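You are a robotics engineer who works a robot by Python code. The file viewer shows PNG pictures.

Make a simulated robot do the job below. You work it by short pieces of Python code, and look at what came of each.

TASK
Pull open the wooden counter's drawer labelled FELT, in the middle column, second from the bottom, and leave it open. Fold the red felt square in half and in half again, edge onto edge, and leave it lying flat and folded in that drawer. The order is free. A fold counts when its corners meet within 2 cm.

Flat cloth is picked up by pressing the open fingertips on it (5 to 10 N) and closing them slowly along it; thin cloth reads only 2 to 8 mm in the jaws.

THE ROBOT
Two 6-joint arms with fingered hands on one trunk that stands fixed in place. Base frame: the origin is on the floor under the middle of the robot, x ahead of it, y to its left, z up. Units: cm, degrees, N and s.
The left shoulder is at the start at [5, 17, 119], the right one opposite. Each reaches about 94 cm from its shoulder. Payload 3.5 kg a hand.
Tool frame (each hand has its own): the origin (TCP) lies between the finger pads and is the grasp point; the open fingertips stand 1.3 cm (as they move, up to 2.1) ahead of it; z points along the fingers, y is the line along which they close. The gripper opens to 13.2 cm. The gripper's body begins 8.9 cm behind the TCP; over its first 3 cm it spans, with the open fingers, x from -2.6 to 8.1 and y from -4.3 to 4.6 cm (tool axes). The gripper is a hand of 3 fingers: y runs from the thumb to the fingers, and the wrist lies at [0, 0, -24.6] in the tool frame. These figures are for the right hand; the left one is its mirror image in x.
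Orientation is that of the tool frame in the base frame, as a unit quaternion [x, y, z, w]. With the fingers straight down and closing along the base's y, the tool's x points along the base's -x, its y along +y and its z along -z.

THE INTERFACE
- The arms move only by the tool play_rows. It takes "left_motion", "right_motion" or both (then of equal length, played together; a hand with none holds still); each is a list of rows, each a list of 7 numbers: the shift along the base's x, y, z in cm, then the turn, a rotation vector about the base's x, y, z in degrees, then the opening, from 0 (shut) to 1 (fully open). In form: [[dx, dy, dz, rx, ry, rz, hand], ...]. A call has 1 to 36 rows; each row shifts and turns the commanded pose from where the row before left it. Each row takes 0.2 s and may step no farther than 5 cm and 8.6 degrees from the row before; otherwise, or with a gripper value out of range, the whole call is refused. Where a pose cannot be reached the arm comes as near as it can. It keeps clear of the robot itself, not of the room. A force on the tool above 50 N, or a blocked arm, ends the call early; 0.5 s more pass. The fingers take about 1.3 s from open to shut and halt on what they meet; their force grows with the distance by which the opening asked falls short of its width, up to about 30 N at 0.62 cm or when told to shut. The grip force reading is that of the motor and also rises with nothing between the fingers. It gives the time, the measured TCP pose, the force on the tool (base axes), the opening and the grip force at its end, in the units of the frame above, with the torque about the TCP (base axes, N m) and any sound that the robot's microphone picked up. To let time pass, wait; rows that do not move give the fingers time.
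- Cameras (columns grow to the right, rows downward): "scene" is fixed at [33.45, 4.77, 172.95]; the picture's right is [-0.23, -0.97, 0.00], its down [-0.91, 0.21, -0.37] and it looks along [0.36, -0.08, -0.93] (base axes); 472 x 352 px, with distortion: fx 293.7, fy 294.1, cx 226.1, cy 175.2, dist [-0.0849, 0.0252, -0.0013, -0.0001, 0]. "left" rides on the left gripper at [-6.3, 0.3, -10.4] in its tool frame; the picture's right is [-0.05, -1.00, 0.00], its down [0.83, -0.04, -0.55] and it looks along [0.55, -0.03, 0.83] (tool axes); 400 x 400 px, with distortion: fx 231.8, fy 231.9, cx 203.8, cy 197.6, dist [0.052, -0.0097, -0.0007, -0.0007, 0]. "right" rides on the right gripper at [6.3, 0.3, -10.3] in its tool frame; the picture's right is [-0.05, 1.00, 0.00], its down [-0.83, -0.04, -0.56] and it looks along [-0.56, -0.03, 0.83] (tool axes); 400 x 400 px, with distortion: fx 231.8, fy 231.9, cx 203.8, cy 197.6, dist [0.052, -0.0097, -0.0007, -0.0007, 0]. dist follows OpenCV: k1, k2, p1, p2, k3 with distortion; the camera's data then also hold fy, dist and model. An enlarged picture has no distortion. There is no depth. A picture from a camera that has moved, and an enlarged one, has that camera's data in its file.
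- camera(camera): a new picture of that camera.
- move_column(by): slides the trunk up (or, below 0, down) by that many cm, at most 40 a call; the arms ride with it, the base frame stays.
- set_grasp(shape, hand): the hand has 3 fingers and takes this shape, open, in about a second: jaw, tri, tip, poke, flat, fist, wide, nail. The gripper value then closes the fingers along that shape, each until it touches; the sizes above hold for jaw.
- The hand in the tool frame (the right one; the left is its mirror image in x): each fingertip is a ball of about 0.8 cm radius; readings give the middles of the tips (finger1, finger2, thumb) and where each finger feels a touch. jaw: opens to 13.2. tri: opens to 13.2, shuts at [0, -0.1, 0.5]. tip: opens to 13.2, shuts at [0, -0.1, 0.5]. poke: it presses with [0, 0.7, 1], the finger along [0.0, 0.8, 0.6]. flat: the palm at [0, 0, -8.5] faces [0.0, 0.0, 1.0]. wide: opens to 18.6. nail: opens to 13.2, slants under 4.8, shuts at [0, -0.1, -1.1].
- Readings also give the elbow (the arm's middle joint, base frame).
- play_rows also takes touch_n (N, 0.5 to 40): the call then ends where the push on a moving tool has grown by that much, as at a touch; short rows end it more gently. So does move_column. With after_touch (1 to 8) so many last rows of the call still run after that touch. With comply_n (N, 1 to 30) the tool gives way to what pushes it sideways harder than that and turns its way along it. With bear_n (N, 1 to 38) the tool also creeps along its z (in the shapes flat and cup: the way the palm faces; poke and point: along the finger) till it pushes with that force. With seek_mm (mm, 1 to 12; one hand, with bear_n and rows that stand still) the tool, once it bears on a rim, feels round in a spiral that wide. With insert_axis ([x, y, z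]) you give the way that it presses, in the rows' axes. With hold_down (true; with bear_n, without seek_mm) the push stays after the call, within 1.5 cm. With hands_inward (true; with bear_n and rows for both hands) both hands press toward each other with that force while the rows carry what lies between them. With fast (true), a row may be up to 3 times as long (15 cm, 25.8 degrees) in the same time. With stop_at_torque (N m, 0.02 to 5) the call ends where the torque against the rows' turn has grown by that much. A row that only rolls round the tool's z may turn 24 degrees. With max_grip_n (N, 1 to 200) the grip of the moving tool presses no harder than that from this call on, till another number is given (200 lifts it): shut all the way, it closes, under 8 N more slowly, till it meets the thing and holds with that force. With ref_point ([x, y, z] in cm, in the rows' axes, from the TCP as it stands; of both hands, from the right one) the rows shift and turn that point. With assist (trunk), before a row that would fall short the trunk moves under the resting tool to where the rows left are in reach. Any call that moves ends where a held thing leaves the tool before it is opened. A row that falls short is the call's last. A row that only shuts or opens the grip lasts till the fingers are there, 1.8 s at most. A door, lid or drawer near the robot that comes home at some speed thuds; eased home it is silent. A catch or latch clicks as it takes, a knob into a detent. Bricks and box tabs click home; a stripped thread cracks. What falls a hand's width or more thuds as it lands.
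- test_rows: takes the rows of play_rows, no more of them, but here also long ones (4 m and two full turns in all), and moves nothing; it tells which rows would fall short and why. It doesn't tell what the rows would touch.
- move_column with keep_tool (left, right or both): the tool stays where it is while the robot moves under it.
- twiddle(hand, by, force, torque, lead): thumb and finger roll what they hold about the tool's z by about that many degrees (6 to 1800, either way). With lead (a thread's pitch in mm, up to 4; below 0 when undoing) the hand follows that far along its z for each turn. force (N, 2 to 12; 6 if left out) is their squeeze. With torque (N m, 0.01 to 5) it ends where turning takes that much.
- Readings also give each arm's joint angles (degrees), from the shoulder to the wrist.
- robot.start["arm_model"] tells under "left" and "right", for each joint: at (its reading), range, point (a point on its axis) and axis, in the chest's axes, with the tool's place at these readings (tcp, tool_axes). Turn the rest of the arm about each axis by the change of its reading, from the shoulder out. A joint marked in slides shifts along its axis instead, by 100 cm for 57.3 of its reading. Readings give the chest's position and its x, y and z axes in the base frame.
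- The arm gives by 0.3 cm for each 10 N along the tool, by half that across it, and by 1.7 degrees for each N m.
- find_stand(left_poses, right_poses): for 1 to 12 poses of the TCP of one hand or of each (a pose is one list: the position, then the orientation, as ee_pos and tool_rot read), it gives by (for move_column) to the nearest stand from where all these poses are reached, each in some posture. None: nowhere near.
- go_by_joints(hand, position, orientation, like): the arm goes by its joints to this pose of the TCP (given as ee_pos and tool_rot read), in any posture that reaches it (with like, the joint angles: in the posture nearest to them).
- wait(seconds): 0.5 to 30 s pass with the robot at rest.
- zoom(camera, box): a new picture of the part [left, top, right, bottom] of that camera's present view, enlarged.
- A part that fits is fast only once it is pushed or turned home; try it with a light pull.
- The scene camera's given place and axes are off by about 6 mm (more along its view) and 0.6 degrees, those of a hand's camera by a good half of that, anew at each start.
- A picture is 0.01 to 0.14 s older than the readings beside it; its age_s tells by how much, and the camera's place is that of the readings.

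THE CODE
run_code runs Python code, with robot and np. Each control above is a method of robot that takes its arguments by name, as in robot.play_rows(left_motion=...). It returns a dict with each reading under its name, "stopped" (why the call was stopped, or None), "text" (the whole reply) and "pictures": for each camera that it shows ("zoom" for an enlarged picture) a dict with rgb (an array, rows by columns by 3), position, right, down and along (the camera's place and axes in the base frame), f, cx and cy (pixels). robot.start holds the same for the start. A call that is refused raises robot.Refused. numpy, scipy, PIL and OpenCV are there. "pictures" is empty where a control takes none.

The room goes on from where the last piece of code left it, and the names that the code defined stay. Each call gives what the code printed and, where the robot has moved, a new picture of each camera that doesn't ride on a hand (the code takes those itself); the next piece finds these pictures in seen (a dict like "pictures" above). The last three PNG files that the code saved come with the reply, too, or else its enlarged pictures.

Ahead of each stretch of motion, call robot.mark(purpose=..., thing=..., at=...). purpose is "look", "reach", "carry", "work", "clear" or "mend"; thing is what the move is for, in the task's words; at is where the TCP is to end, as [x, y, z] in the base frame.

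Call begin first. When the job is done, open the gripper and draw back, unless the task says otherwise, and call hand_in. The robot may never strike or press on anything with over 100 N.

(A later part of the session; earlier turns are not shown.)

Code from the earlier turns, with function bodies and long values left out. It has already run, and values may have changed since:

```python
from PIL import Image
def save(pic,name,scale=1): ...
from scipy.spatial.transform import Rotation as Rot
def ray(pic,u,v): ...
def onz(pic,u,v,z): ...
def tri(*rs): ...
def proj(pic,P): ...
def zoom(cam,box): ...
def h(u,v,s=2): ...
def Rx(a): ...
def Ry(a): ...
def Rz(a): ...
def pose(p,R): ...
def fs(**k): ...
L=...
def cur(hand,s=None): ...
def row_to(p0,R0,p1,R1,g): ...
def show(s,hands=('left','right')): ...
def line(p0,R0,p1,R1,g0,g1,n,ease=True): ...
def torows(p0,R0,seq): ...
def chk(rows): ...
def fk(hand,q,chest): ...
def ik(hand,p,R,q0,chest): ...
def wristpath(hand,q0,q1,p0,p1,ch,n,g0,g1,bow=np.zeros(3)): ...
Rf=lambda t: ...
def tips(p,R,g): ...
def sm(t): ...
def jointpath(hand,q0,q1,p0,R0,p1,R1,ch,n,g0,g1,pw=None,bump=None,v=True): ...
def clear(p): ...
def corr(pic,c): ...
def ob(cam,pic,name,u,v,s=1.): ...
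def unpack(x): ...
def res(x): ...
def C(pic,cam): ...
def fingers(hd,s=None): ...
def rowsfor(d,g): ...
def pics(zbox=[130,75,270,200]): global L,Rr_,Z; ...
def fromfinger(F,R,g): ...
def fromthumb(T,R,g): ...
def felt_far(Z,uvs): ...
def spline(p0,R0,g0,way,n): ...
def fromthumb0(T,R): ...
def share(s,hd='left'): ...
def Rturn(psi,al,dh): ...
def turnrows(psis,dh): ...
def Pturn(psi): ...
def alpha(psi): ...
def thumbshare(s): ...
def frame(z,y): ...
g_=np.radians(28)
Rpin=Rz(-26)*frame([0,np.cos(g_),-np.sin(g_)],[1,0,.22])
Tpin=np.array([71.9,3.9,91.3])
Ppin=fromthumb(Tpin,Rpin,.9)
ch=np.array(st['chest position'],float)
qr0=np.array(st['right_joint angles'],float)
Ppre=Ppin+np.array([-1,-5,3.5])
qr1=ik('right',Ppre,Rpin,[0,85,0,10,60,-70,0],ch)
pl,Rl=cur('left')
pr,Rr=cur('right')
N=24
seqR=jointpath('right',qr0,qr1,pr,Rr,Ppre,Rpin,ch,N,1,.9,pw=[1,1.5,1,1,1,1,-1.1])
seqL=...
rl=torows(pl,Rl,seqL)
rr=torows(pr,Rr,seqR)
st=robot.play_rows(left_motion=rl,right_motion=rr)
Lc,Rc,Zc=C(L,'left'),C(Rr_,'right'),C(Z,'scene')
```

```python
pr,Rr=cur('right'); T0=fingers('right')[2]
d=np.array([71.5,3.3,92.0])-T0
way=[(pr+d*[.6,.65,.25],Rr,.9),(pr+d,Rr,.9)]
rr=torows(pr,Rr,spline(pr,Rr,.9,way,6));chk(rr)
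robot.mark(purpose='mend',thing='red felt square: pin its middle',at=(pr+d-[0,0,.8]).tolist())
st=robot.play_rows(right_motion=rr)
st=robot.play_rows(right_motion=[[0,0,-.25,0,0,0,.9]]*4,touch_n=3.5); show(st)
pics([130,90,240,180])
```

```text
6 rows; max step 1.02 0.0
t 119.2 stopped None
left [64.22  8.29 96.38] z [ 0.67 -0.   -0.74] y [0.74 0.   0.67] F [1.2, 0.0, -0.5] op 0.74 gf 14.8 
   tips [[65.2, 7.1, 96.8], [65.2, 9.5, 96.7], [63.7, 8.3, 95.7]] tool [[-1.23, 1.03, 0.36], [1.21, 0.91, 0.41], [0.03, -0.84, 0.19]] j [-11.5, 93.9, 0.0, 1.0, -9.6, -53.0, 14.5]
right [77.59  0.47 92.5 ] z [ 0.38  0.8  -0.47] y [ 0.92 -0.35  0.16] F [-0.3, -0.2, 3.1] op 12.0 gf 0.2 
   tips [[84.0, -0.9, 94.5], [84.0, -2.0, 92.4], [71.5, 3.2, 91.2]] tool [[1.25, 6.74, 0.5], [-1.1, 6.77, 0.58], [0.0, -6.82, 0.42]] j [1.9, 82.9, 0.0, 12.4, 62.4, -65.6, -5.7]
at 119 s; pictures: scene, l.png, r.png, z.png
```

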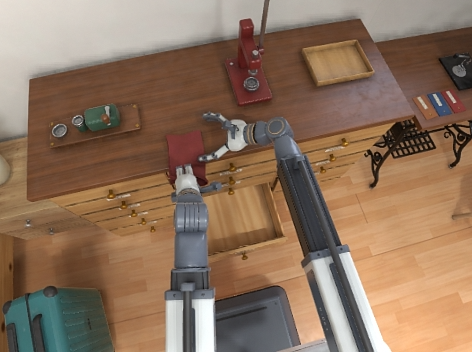

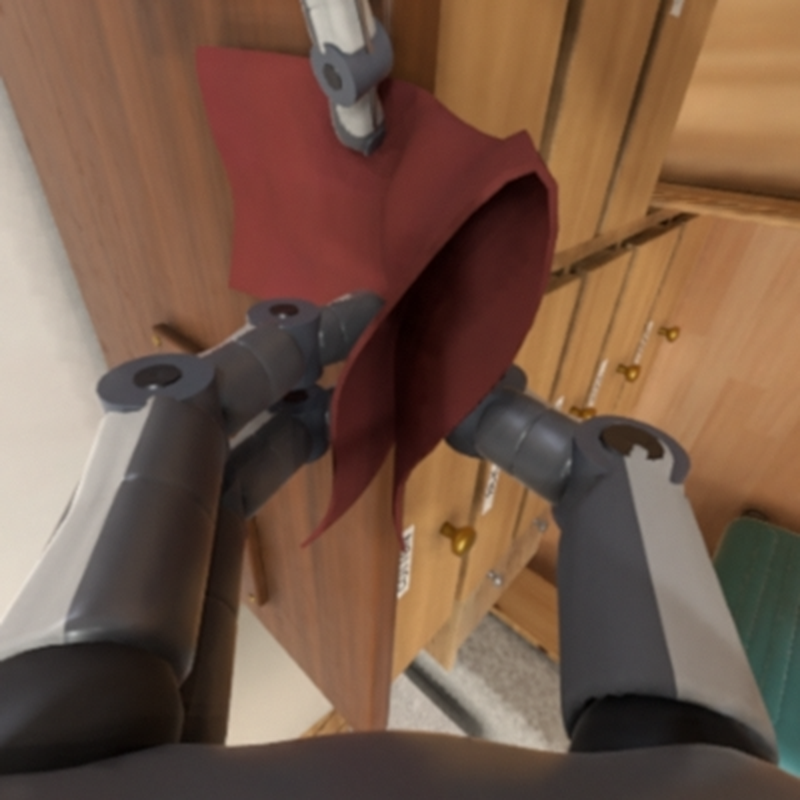

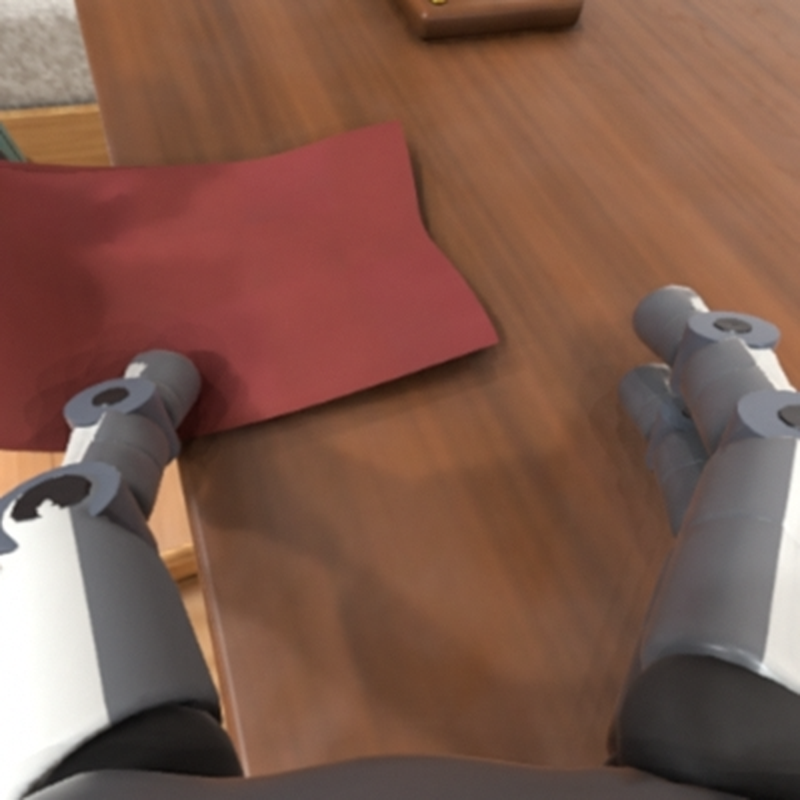

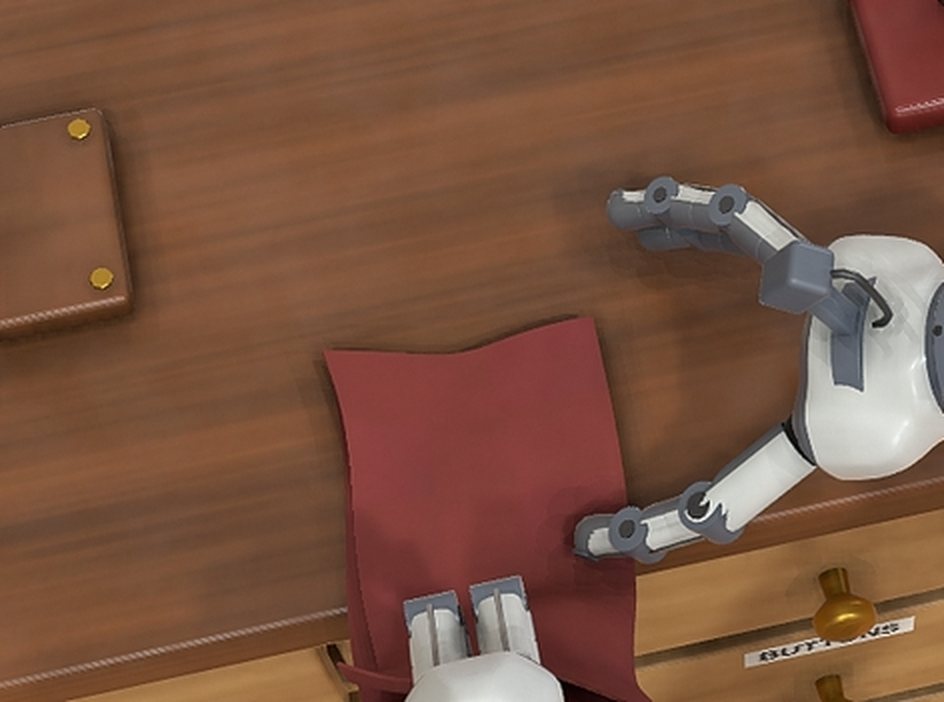

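```python
p,R=cur('left')
seq=spline(p,R,0,[([65.9,8.0,98.0],Rf(26),0),([69.3,7.65,98.9],Rf(6),0),([73.0,7.45,97.9],Rf(1.5),0)],15)
rl=torows(p,R,seq);chk(rl)
t=robot.test_rows(left_motion=rl)['text']
if t.startswith('every'):
    robot.mark(purpose='work',thing='red felt square: second fold',at=[75.7,7.4,96])
    st=robot.play_rows(left_motion=rl); show(st)
    pics([130,90,240,180])
else: print(t)
```

```text
15 rows; max step 0.9 4.53
t 122.5 stopped None
left [72.99  7.64 97.9 ] z [ 0.03  0.   -1.  ] y [ 1.   -0.01  0.03] F [-0.3, 0.4, -0.6] op 0.72 gf 14.8 
   tips [[74.0, 6.4, 97.6], [73.9, 8.8, 97.5], [72.1, 7.6, 97.7]] tool [[-1.23, 1.03, 0.36], [1.21, 0.91, 0.41], [-0.02, -0.86, 0.14]] j [-8.0, 99.0, 0.0, 15.3, -0.3, -97.4, 7.8]
right [77.64  0.51 92.35] z [ 0.38  0.79 -0.47] y [ 0.92 -0.35  0.16] F [-0.1, -0.5, 3.6] op 11.99 gf 0.0 
   tips [[84.1, -0.8, 94.3], [84.1, -1.9, 92.2], [71.4, 3.3, 91.0]] tool [[1.25, 6.74, 0.5], [-1.1, 6.77, 0.58], [-0.01, -6.91, 0.47]] j [1.9, 82.9, 0.0, 12.4, 62.4, -65.7, -5.5]
at 122 s; pictures: scene, l.png, r.png, z.png
```

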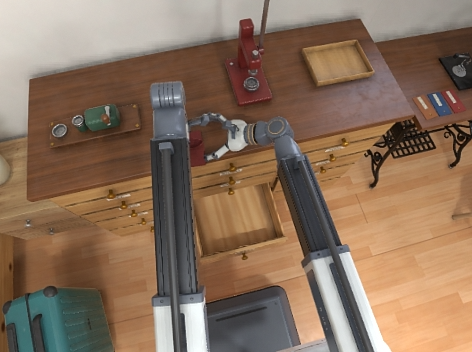

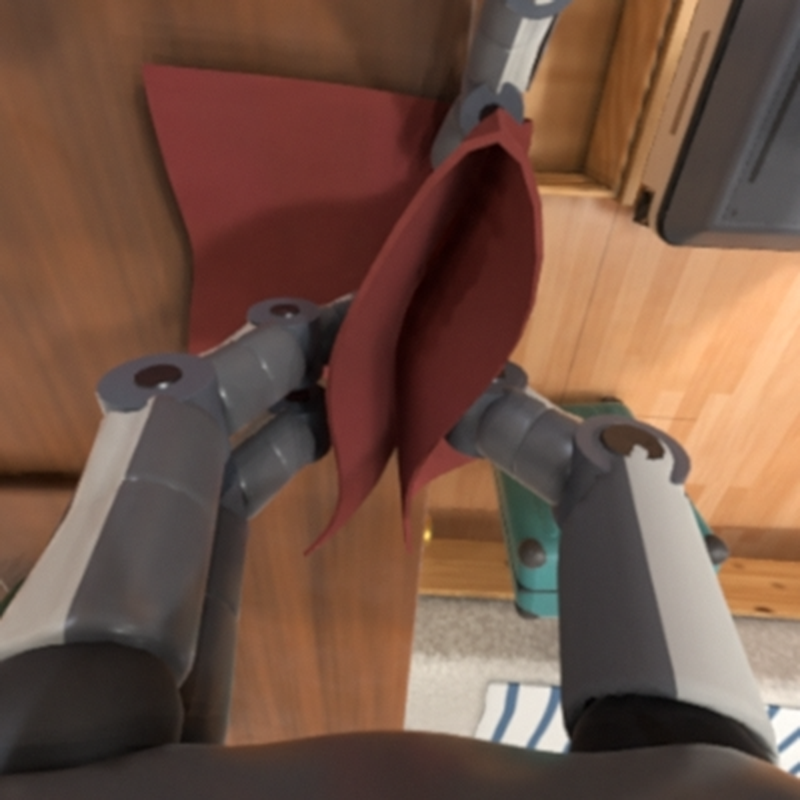

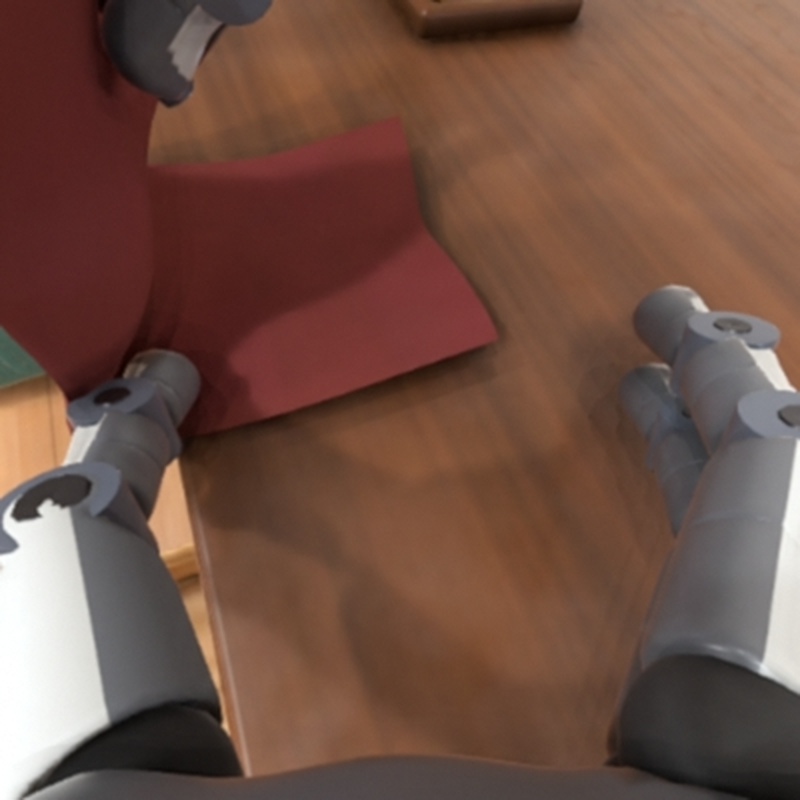

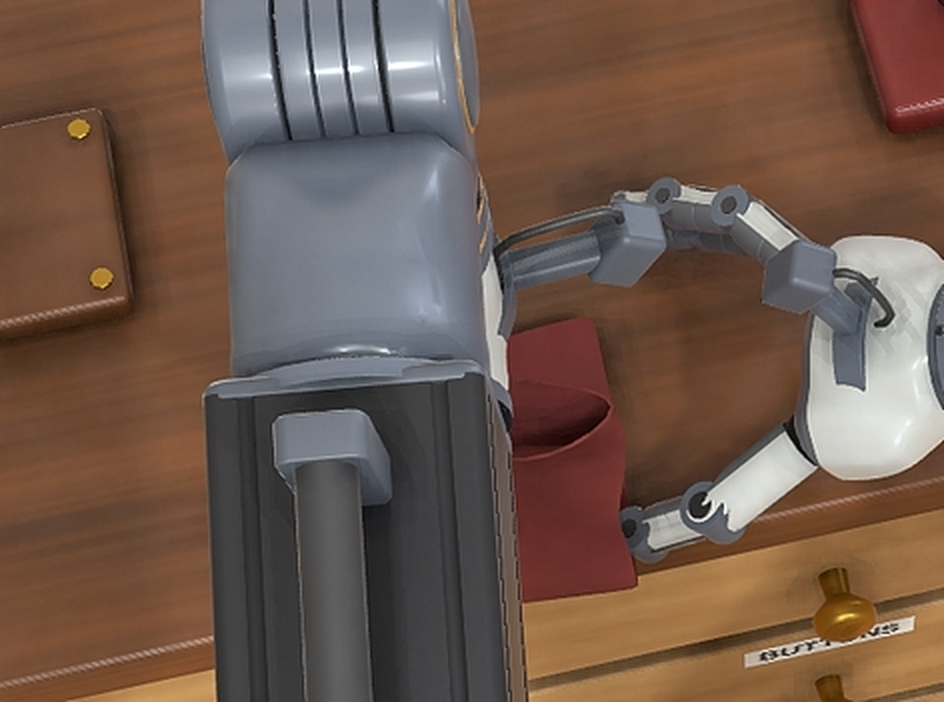

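```python
Lc,Rc,Zc=C(L,'left'),C(Rr_,'right'),C(Z,'scene')
print('crease',tri(ray(Lc,*h(531,121)),ray(Zc,*h(637,585))))
print('far fold',tri(ray(Lc,*h(142,65)),ray(Zc,*h(593,319)),ray(Rc,*h(498,341))))
print('far free',onz(Rc,*h(400,118),91.3))
print('held fold corner',tri(ray(Lc,*h(497,141)),ray(Zc,*h(611,405))))
p,R=cur('left')
for uv in [(304,554),(407,548)]:
    o,d=ray(Lc,*h(*uv)); print([(o+d*(y-o[1])/d[1]).round(1).tolist() for y in (12.2,12.7)])
pr,Rr=cur('right')
rr=[[0,-.1,.3,0,0,0,.9],[0,-.7,.3,0,0,0,.9],[0,-1.4,.5,0,0,0,.9],[-.2,-2,.8,0,0,0,.9],[-.4,-2,.9,0,0,0,.9],[-.4,-1.4,.7,0,0,0,.9],[-.2,-.6,.3,0,0,0,.9]]
print(robot.test_rows(right_motion=rr)['text'])
robot.mark(purpose='clear',thing='red felt square',at=(pr+np.array(rr)[:,:3].sum(0)).tolist())
st=robot.play_rows(right_motion=rr); show(st)
pics([130,90,240,180])
```

```text
crease (array([69.19342313,  2.15819699, 90.69483002]), [0.01, 0.01])
far fold (array([81.12370301,  1.42458037, 91.42867197]), [0.04, 0.04, 0.01])
far free [82.31603065 12.67493719 91.3       ]
held fold corner (array([ 71.71948074,   1.90171546, 101.27857281]), [0.01, 0.01])
[[75.3, 12.2, 100.3], [75.4, 12.7, 100.0]]
[[72.5, 12.2, 100.0], [72.5, 12.7, 99.6]]
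every row is in reach
right fingertips at the last pose, as now bent (base frame): [[82.9, -9.1, 98.0], [83.0, -10.2, 95.9], [70.4, -4.9, 94.7]]
t 124.2 stopped None
left [72.96  7.63 97.91] z [ 0.03  0.   -1.  ] y [ 1.   -0.01  0.03] F [-0.2, 0.0, 0.1] op 0.72 gf 14.8 
   tips [[74.0, 6.4, 97.6], [73.9, 8.8, 97.5], [72.1, 7.6, 97.7]] tool [[-1.23, 1.03, 0.36], [1.21, 0.91, 0.41], [-0.02, -0.86, 0.14]] j [-8.0, 99.1, 0.0, 15.2, -0.3, -97.3, 7.9]
right [76.4  -7.65 96.03] z [ 0.38  0.79 -0.47] y [ 0.92 -0.35  0.17] F [0.6, -0.4, 1.0] op 12.0 gf 0.0 
   tips [[82.9, -9.0, 98.0], [82.8, -10.1, 95.9], [70.2, -4.9, 94.7]] tool [[1.25, 6.74, 0.5], [-1.1, 6.77, 0.58], [-0.01, -6.91, 0.47]] j [9.3, 86.2, 0.0, 11.9, 61.9, -73.6, -6.5]
at 124 s; pictures: scene, l.png, r.png, z.png
```

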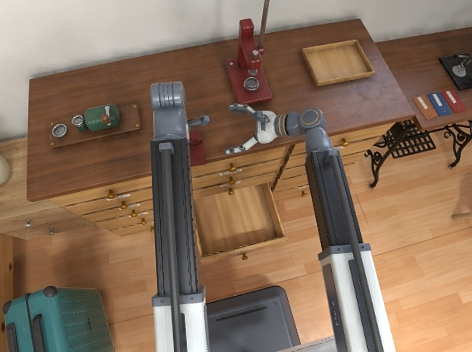

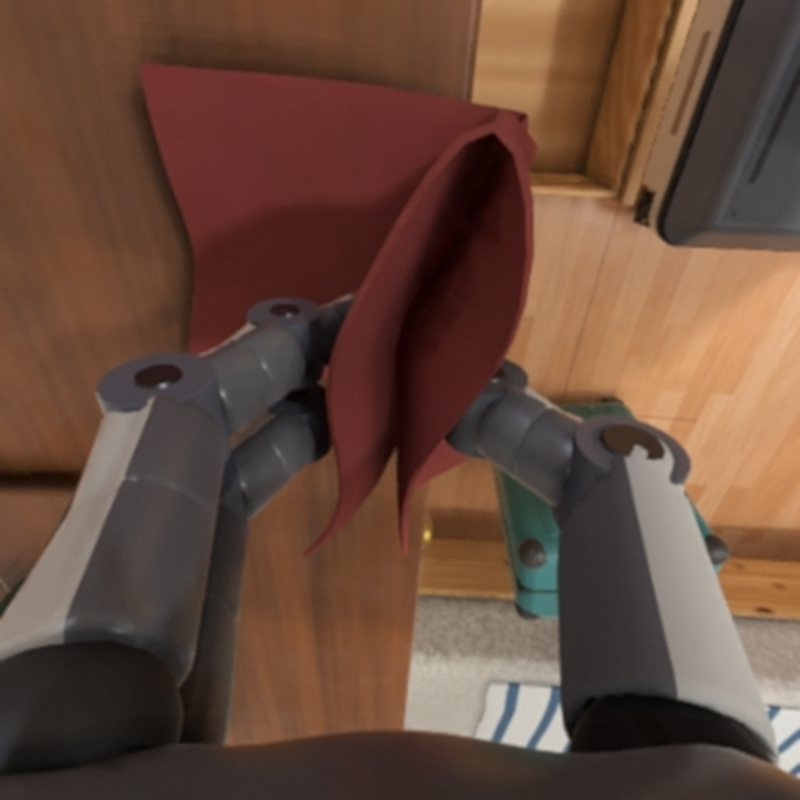

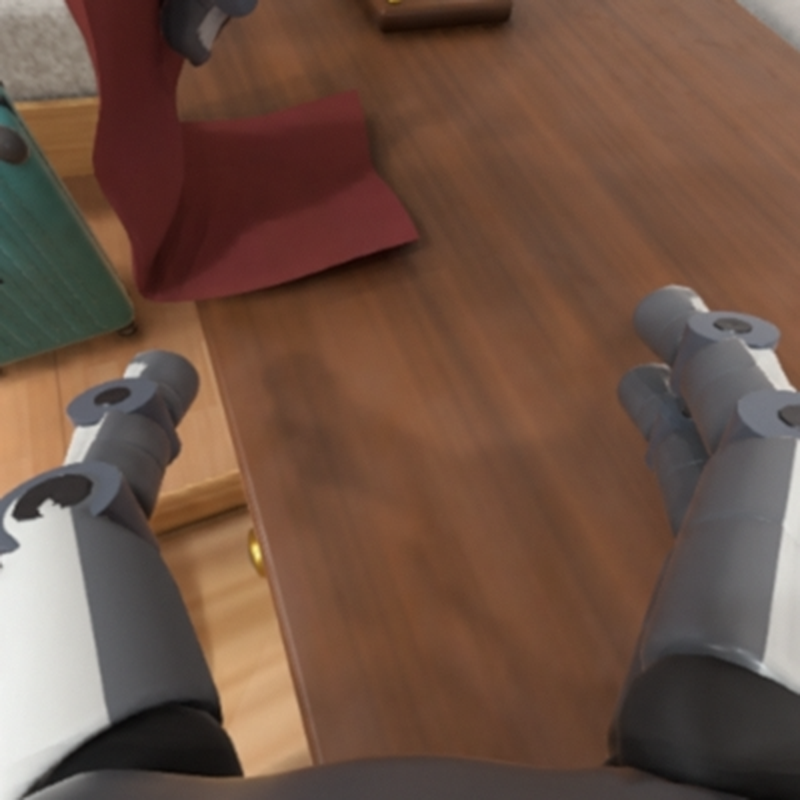

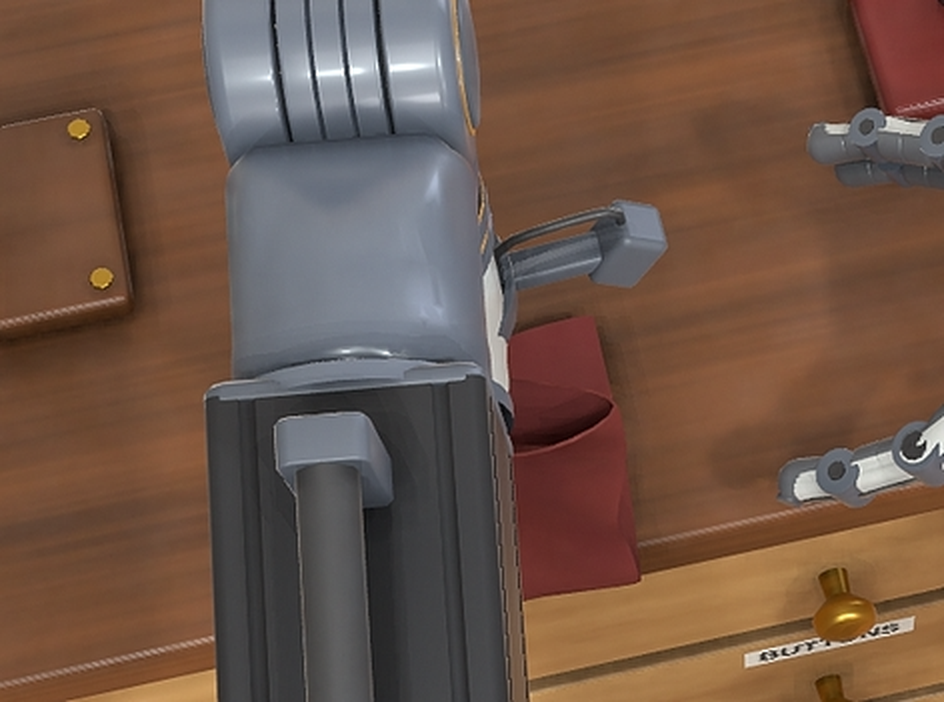

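```python
p,R=cur('left')
seq=spline(p,R,0,[([74.9,7.6,96.8],Rf(4.5),0),([76.4,7.6,95.2],Rf(7.5),0),([77.1,7.6,93.9],Rf(9),0)],8)
rl=torows(p,R,seq);chk(rl)
t=robot.test_rows(left_motion=rl)['text']
if t.startswith('every'):
    robot.mark(purpose='work',thing='red felt square: second fold',at=[77.1,7.6,93.9])
    st=robot.play_rows(left_motion=rl); show(st,['left'])
    pics([130,90,240,180])
else: print(t)
```

```text
8 rows; max step 0.89 1.25
t 126.3 stopped None
left [77.13  7.51 94.06] z [ 0.15 -0.   -0.99] y [0.99 0.01 0.15] F [-0.2, 0.4, -0.4] op 0.72 gf 15.0 
   tips [[78.2, 6.3, 93.9], [78.1, 8.7, 93.8], [76.3, 7.5, 93.8]] tool [[-1.23, 1.03, 0.36], [1.21, 0.91, 0.41], [-0.02, -0.86, 0.14]] j [-7.8, 95.4, 0.0, 15.5, -1.0, -86.8, 8.1]
at 126 s; pictures: scene, l.png, r.png, z.png
```

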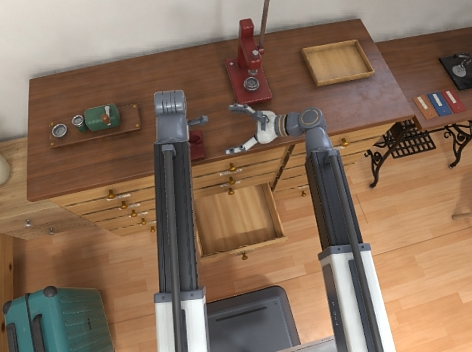

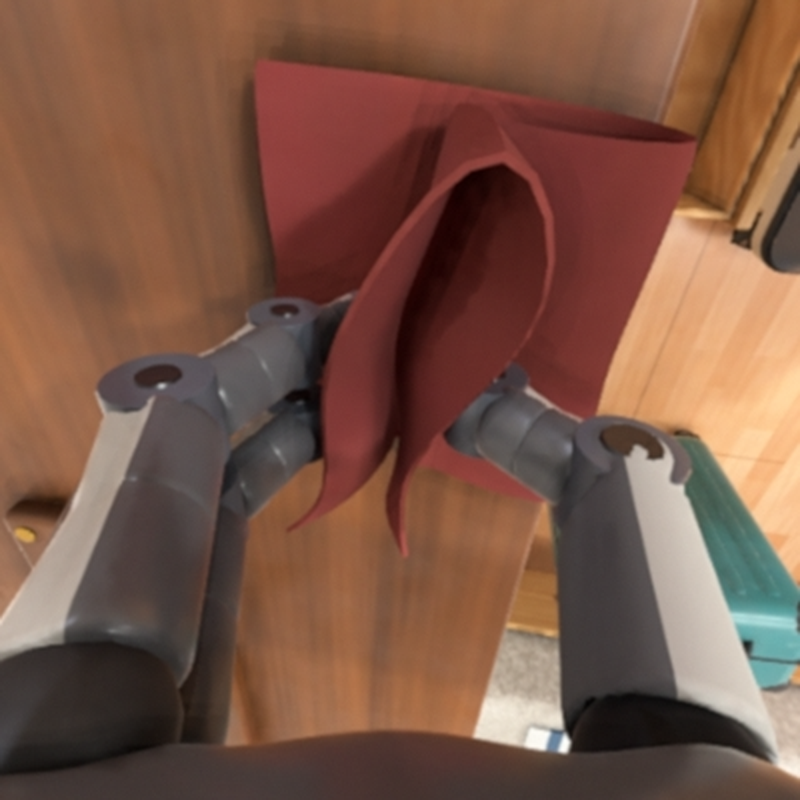

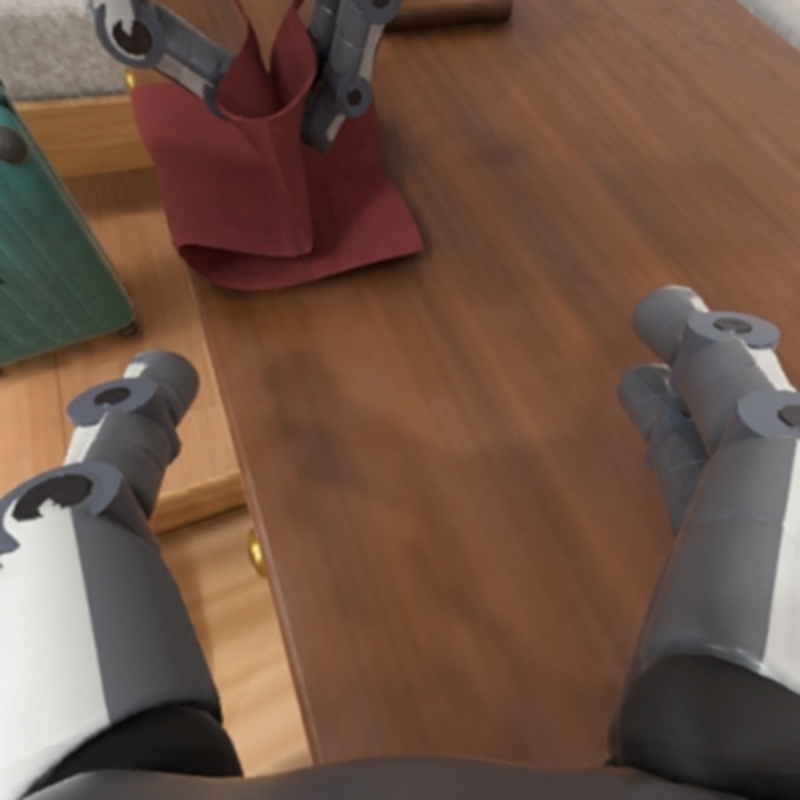

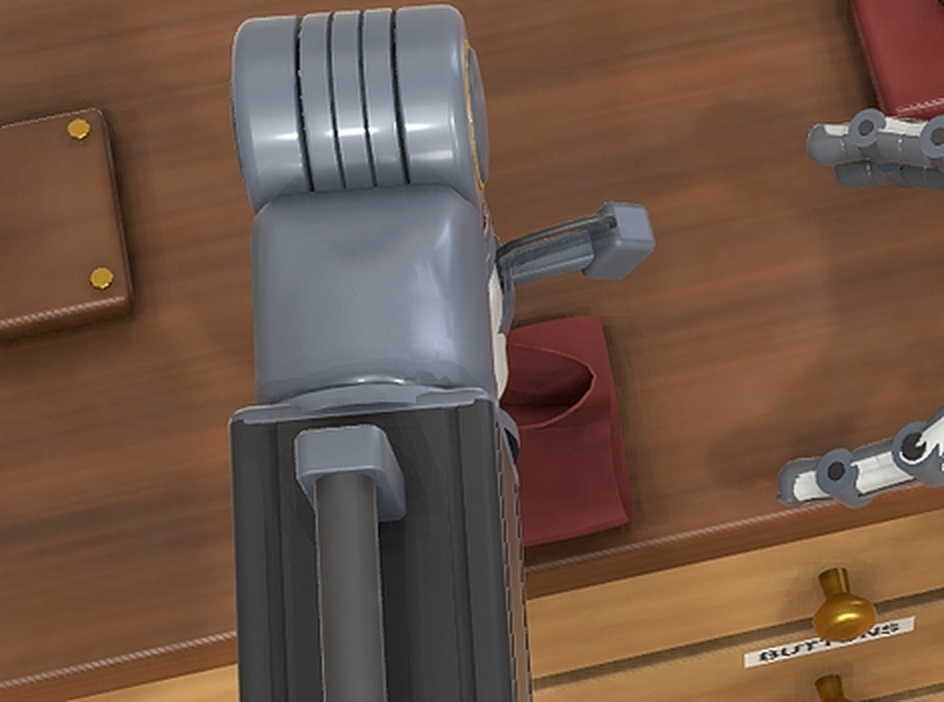

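```python
p,R=cur('left'); T=fingers('left')[2]
seq=[]
for g,t,dx,dz in [(.08,11,0,0),(.15,13.5,.05,0),(.23,16,.1,-.05),(.31,19,.15,-.1),(.38,21.5,.2,-.15),(.43,23,.25,-.2),(.45,24,.3,-.2)]:
    seq.append((fromthumb(T+[dx,0,dz],Rf(t),g),Rf(t),g))
rl=torows(p,R,seq);chk(rl)
t=robot.test_rows(left_motion=rl)['text']
if t.startswith('every'):
    robot.mark(purpose='clear',thing='red felt square',at=seq[-1][0].tolist())
    st=robot.play_rows(left_motion=rl); show(st,['left'])
    pics([130,90,240,180])
    a=zoom('right',[50,0,250,180]); save(a,'r.png',2)
else: print(t)
```

```text
7 rows; max step 0.64 3.0
t 128.2 stopped None
left [80.04  7.55 95.51] z [ 0.41  0.01 -0.91] y [ 0.91 -0.    0.41] F [-0.2, 0.4, 0.0] op 5.9 gf 0.0 
   tips [[83.6, 6.4, 96.5], [83.6, 8.7, 96.6], [76.7, 7.5, 93.6]] tool [[-1.18, 3.7, 0.55], [1.16, 3.71, 0.46], [-0.04, -3.87, 0.38]] j [-8.4, 95.4, 0.0, 13.5, -3.9, -71.3, 8.7]
at 128 s; pictures: scene, l.png, z.png, r.png
```

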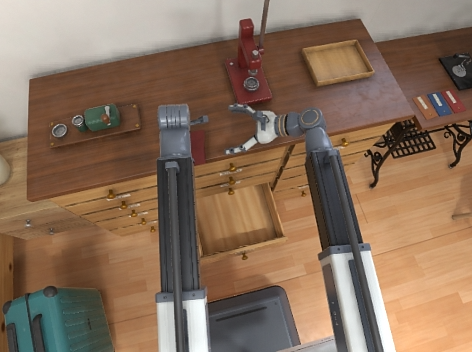

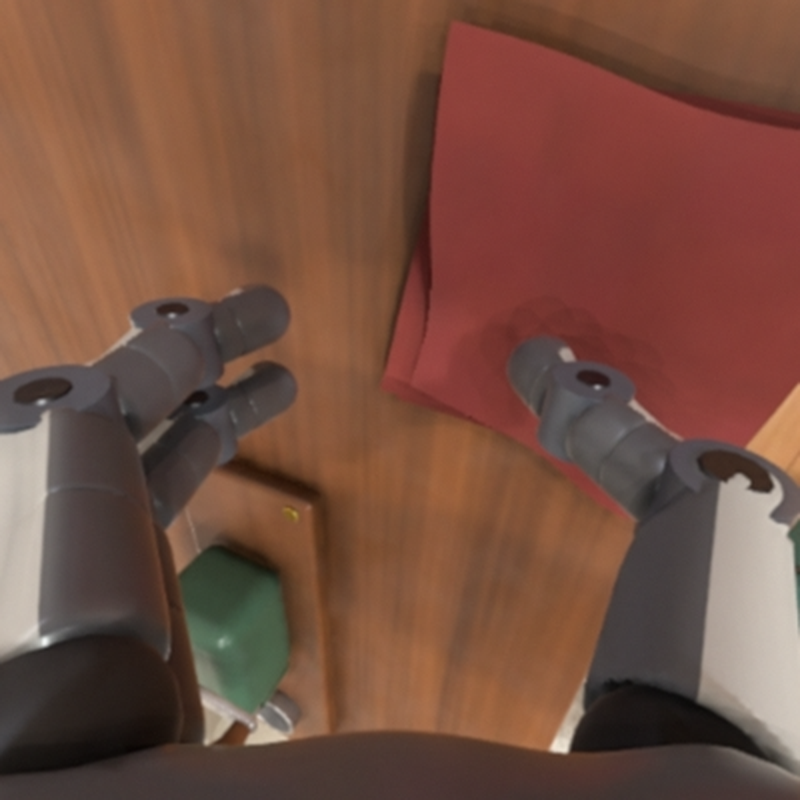

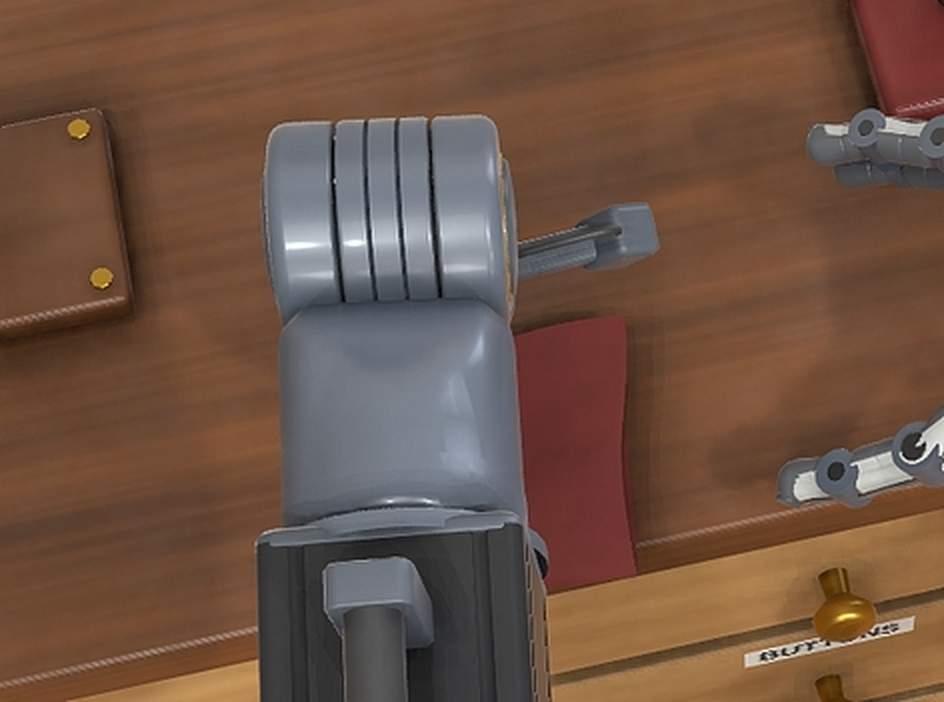

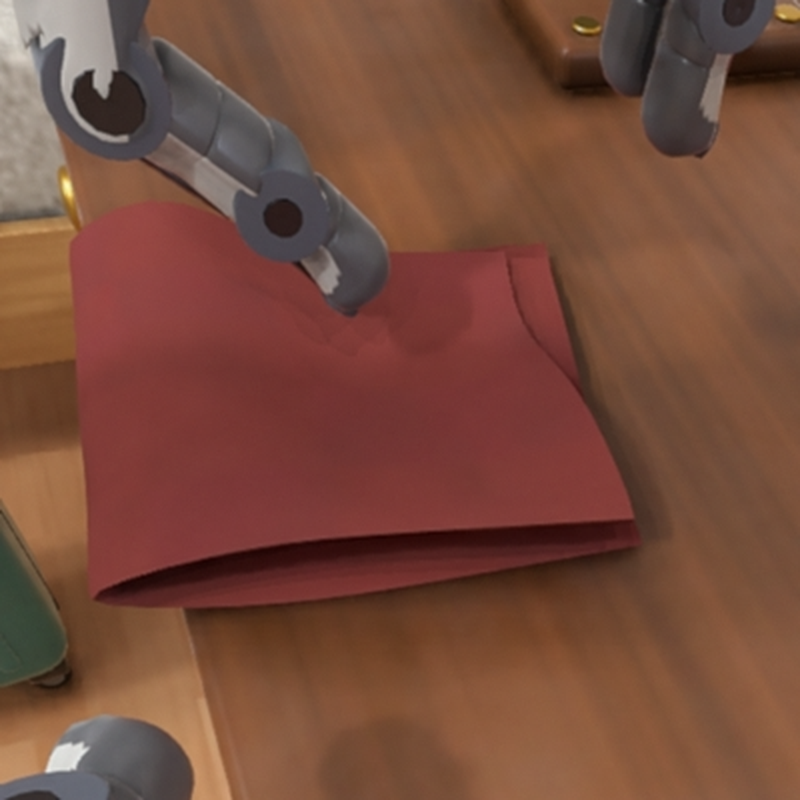

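```python
Lc,Rc,Zc,ac=C(L,'left'),C(Rr_,'right'),C(Z,'scene'),C(a,'right')
print('top',tri(ray(Lc,*h(411,385)),ray(ac,*h(507,252))))
print('2nd',tri(ray(Lc,*h(383,387)),ray(ac,*h(546,245))))
print('fold side top',tri(ray(Lc,*h(452,21)),ray(ac,*h(635,519)),ray(Zc,*h(625,318))))
print('fold side low',onz(ac,*h(641,545),91.0))
print('crease',tri(ray(ac,*h(94,598)),ray(Zc,*h(637,574))))
def bright(pic,name,gam=.7,n=800):
    im=np.clip((pic['rgb']/255.)**gam*255,0,255); Image.fromarray(im.astype('uint8')).resize((n,int(n*im.shape[0]/im.shape[1])),Image.LANCZOS).save(name)
b1=zoom('left',[175,140,255,220]); bright(b1,'a.png')
b2=zoom('right',[145,35,212,102]); bright(b2,'b.png')
```

```text
top (array([81.50451194, 11.15595349, 90.94436715]), [0.03, 0.03])
2nd (array([82.97933904, 11.99822089, 90.43652035]), [0.03, 0.03])
fold side top (array([80.53291992,  0.19570158, 92.0552371 ]), [0.1, 0.04, 0.08])
fold side low [80.87615679  0.36729999 91.        ]
crease (array([69.57210536,  2.08575474, 91.01416781]), [0.05, 0.05])
at 128 s; pictures: a.png, b.png
```

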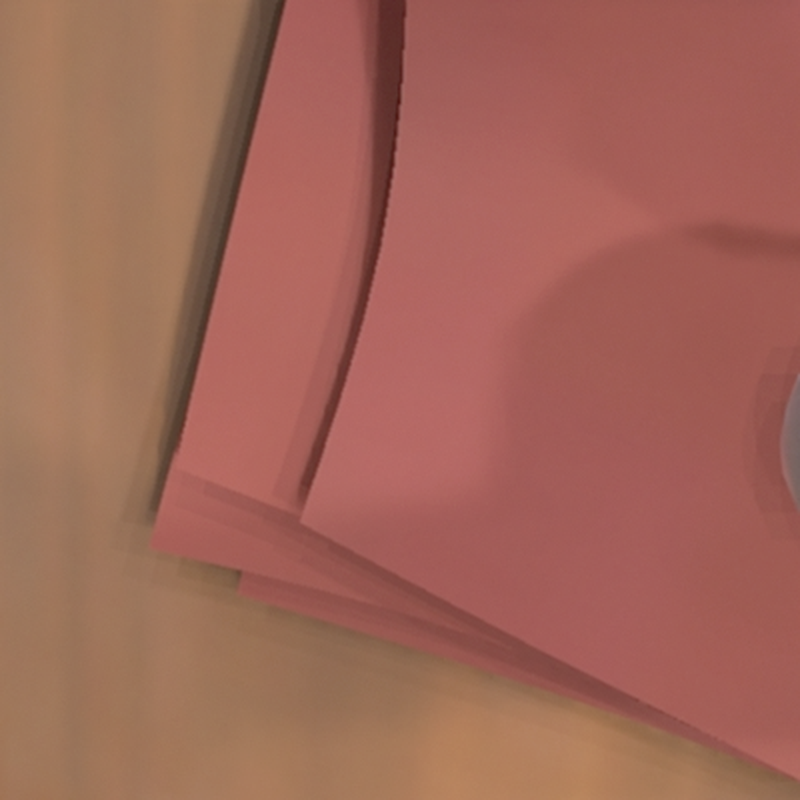

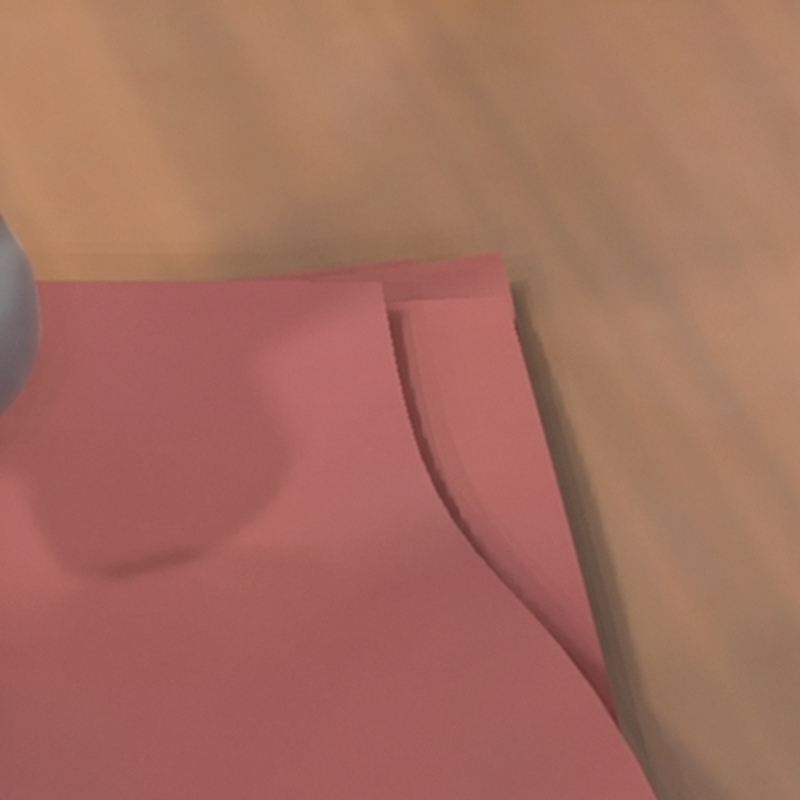

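```python
b1c,b2c=C(b1,'left'),C(b2,'right')
def corners(pa,pb,pairs):
    Q=[]
    for u1,u2 in pairs:
        q,e=tri(ray(pa,*h(*u1)),ray(pb,*h(*u2))); Q.append(q); print(q.round(2),e)
    Q=np.array(Q); print(np.linalg.norm(Q[:,None]-Q[None],axis=2).round(2)); return Q
Q=corners(b1c,b2c,[((238,592),(413,259)),((151,548),(499,253)),((177,452),(512,297)),((301,521),(382,283))])
for zz in (91,92,93): print(zz,[onz(ac,*h(*uv),zz).round(1) for uv in [(72,245),(150,203),(80,420)]])
```

```text
[82.32 12.56 90.19] [0.07, 0.07]
[83.08 12.26 90.34] [0.07, 0.07]
[82.68 10.95 90.77] [0.05, 0.05]
[81.49 11.17 90.93] [0.06, 0.06]
[[0.   0.84 1.75 1.78]
 [0.84 0.   1.43 2.02]
 [1.75 1.43 0.   1.22]
 [1.78 2.02 1.22 0.  ]]
91 [array([70.8, 13.5, 91. ]), array([72.9, 14.9, 91. ]), array([70.1,  7.3, 91. ])]
92 [array([70.9, 11.9, 92. ]), array([72.9, 13.2, 92. ]), array([70.3,  6. , 92. ])]
93 [array([71.1, 10.2, 93. ]), array([72.9, 11.5, 93. ]), array([70.4,  4.8, 93. ])]
at 128 s; pictures: none, as the robot has not moved
```

```python
robot.mark(purpose='work',thing='folded red felt: press flat and slide to the edge',at=[76.6,7.2,93.6])
rl=[[-.15,-.15,-.6,0,0,0,.45],[-.1,-.1,-.5,0,0,0,.45]]+[[0,0,-.3,0,0,0,.45]]*5
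st=robot.play_rows(left_motion=rl,touch_n=3); show(st,['left'])
rl=[[-d,0,0,0,0,0,.45] for d in (0,0,.2,.4,.5,.55,.55,.45,.3,.15)]
st=robot.play_rows(left_motion=rl,bear_n=4.5,insert_axis=[0,0,-1]); show(st,['left'])
pics([130,100,240,190])
a=zoom('right',[20,0,220,180]); save(a,'r.png',2)
```

```text
t 130.1 stopped stopped in row 7 (left hand): the force on the tool changed by as much as was asked; the commanded pose now lies on the row's line, as far along as the tool got
left [79.56  7.34 93.57] z [ 0.41  0.   -0.91] y [ 0.91 -0.    0.41] F [0.7, -0.2, 2.8] op 5.84 gf 0.0 
   tips [[83.3, 6.1, 94.6], [83.2, 8.5, 94.6], [76.2, 7.3, 91.7]] tool [[-1.24, 3.8, 0.55], [1.19, 3.71, 0.53], [-0.05, -3.81, 0.36]] j [-8.6, 93.7, 0.0, 13.4, -4.1, -69.8, 9.1]
t 132.7 stopped None
left [76.55  7.32 93.51] z [ 0.41  0.   -0.91] y [ 0.91 -0.    0.41] F [1.9, 0.5, 5.9] op 5.94 gf 0.1 
   tips [[80.2, 6.1, 94.6], [80.2, 8.5, 94.6], [73.1, 7.3, 91.5]] tool [[-1.24, 3.8, 0.55], [1.19, 3.71, 0.53], [-0.06, -3.94, 0.42]] j [-9.0, 93.8, 0.0, 11.7, -4.2, -69.9, 9.5]
at 133 s; pictures: scene, l.png, z.png, r.png
```

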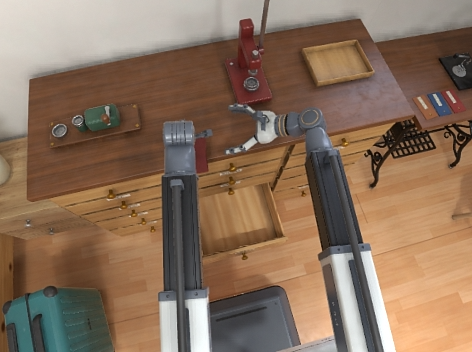

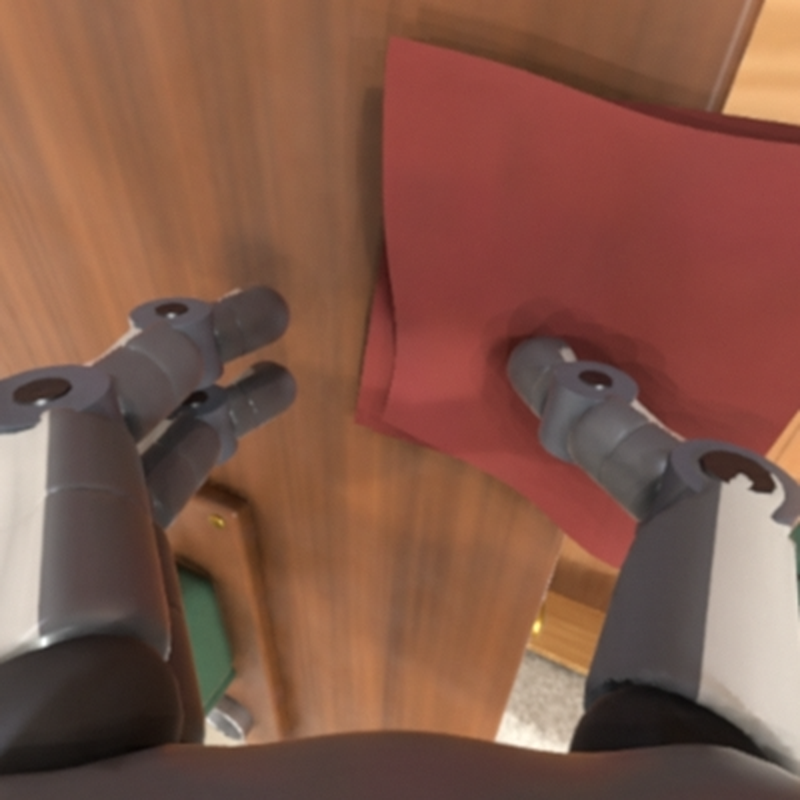

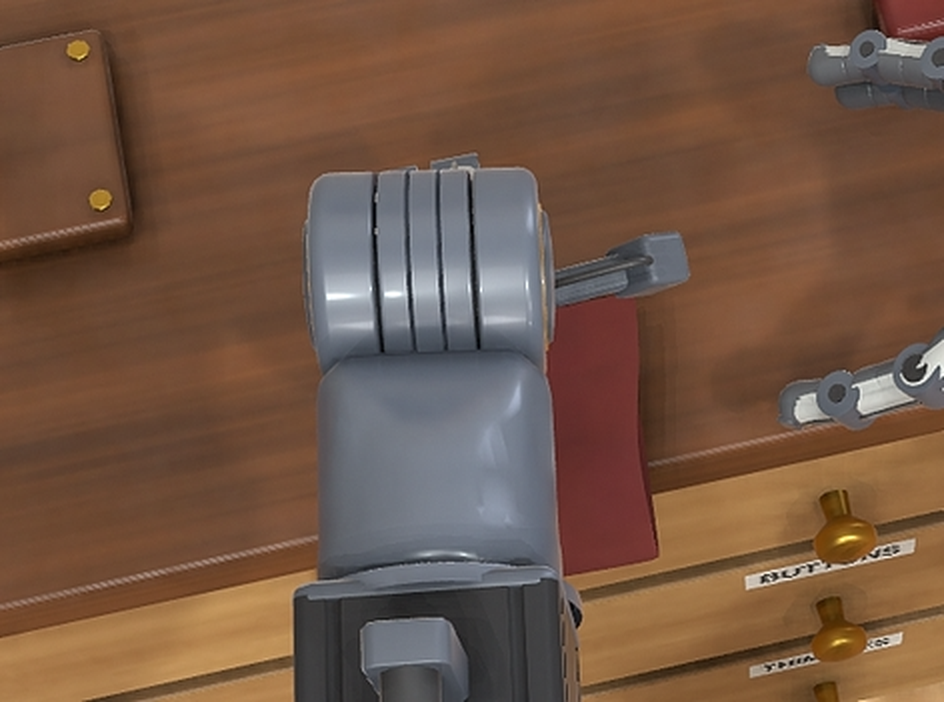

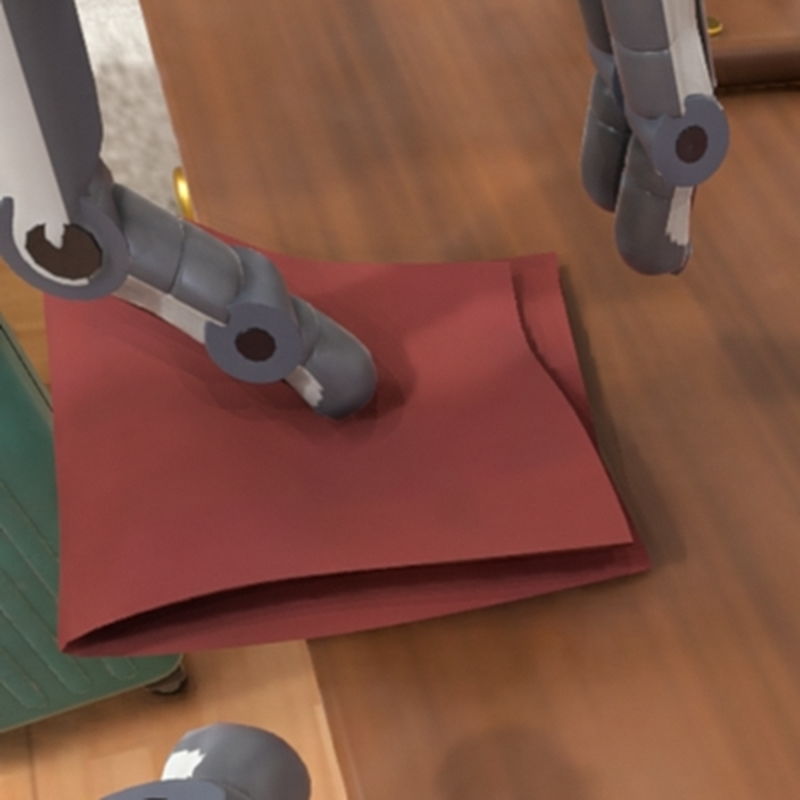

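```python
p,R=cur('left')
W=[(72.8,94.2,25,.45),(69.3,95.5,30,.46),(65.3,94.2,38,.5),(64.4,90.3,47,.56),(66.0,86.6,56,.6)]
seq=spline(p,R,.45,[(fromthumb([x,7.3,z],Rf(t),g),Rf(t),g) for x,z,t,g in W],17)
rl=torows(p,R,seq);chk(rl)
print([tips(*s)[2,[0,2]].round(1).tolist() for s in seq])
t=robot.test_rows(left_motion=rl)['text']
if t.startswith('every'):
    robot.mark(purpose='reach',thing='spine of the folded red felt',at=[69.2,7.3,91.3])
    st=robot.play_rows(left_motion=rl); show(st,['left'])
    pics([145,115,225,190])
    a=zoom('right',[0,0,200,180]); save(a,'r.png',2)
else: print(t)
```

```text
17 rows; max step 1.39 3.18
[[73.2, 92.4], [73.0, 93.3], [72.9, 94.0], [72.5, 94.6], [71.5, 95.1], [70.3, 95.5], [69.1, 95.5], [67.8, 95.2], [66.4, 94.8], [65.4, 94.3], [64.9, 93.5], [64.5, 92.0], [64.4, 90.5], [64.6, 89.3], [65.0, 88.3], [65.5, 87.4], [66.0, 86.6]]
t 136.6 stopped None
left [68.41  7.3  90.59] z [ 0.83 -0.01 -0.56] y [ 0.56 -0.    0.83] F [-0.4, 0.5, -0.6] op 7.87 gf 0.1 
   tips [[71.4, 6.1, 94.2], [71.5, 8.5, 94.2], [66.1, 7.3, 86.3]] tool [[-1.17, 4.68, 0.52], [1.2, 4.67, 0.53], [0.01, -4.85, 0.42]] j [-12.5, 80.4, 0.0, 1.5, -23.0, -26.8, 27.9]
at 137 s; pictures: scene, l.png, z.png, r.png
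```

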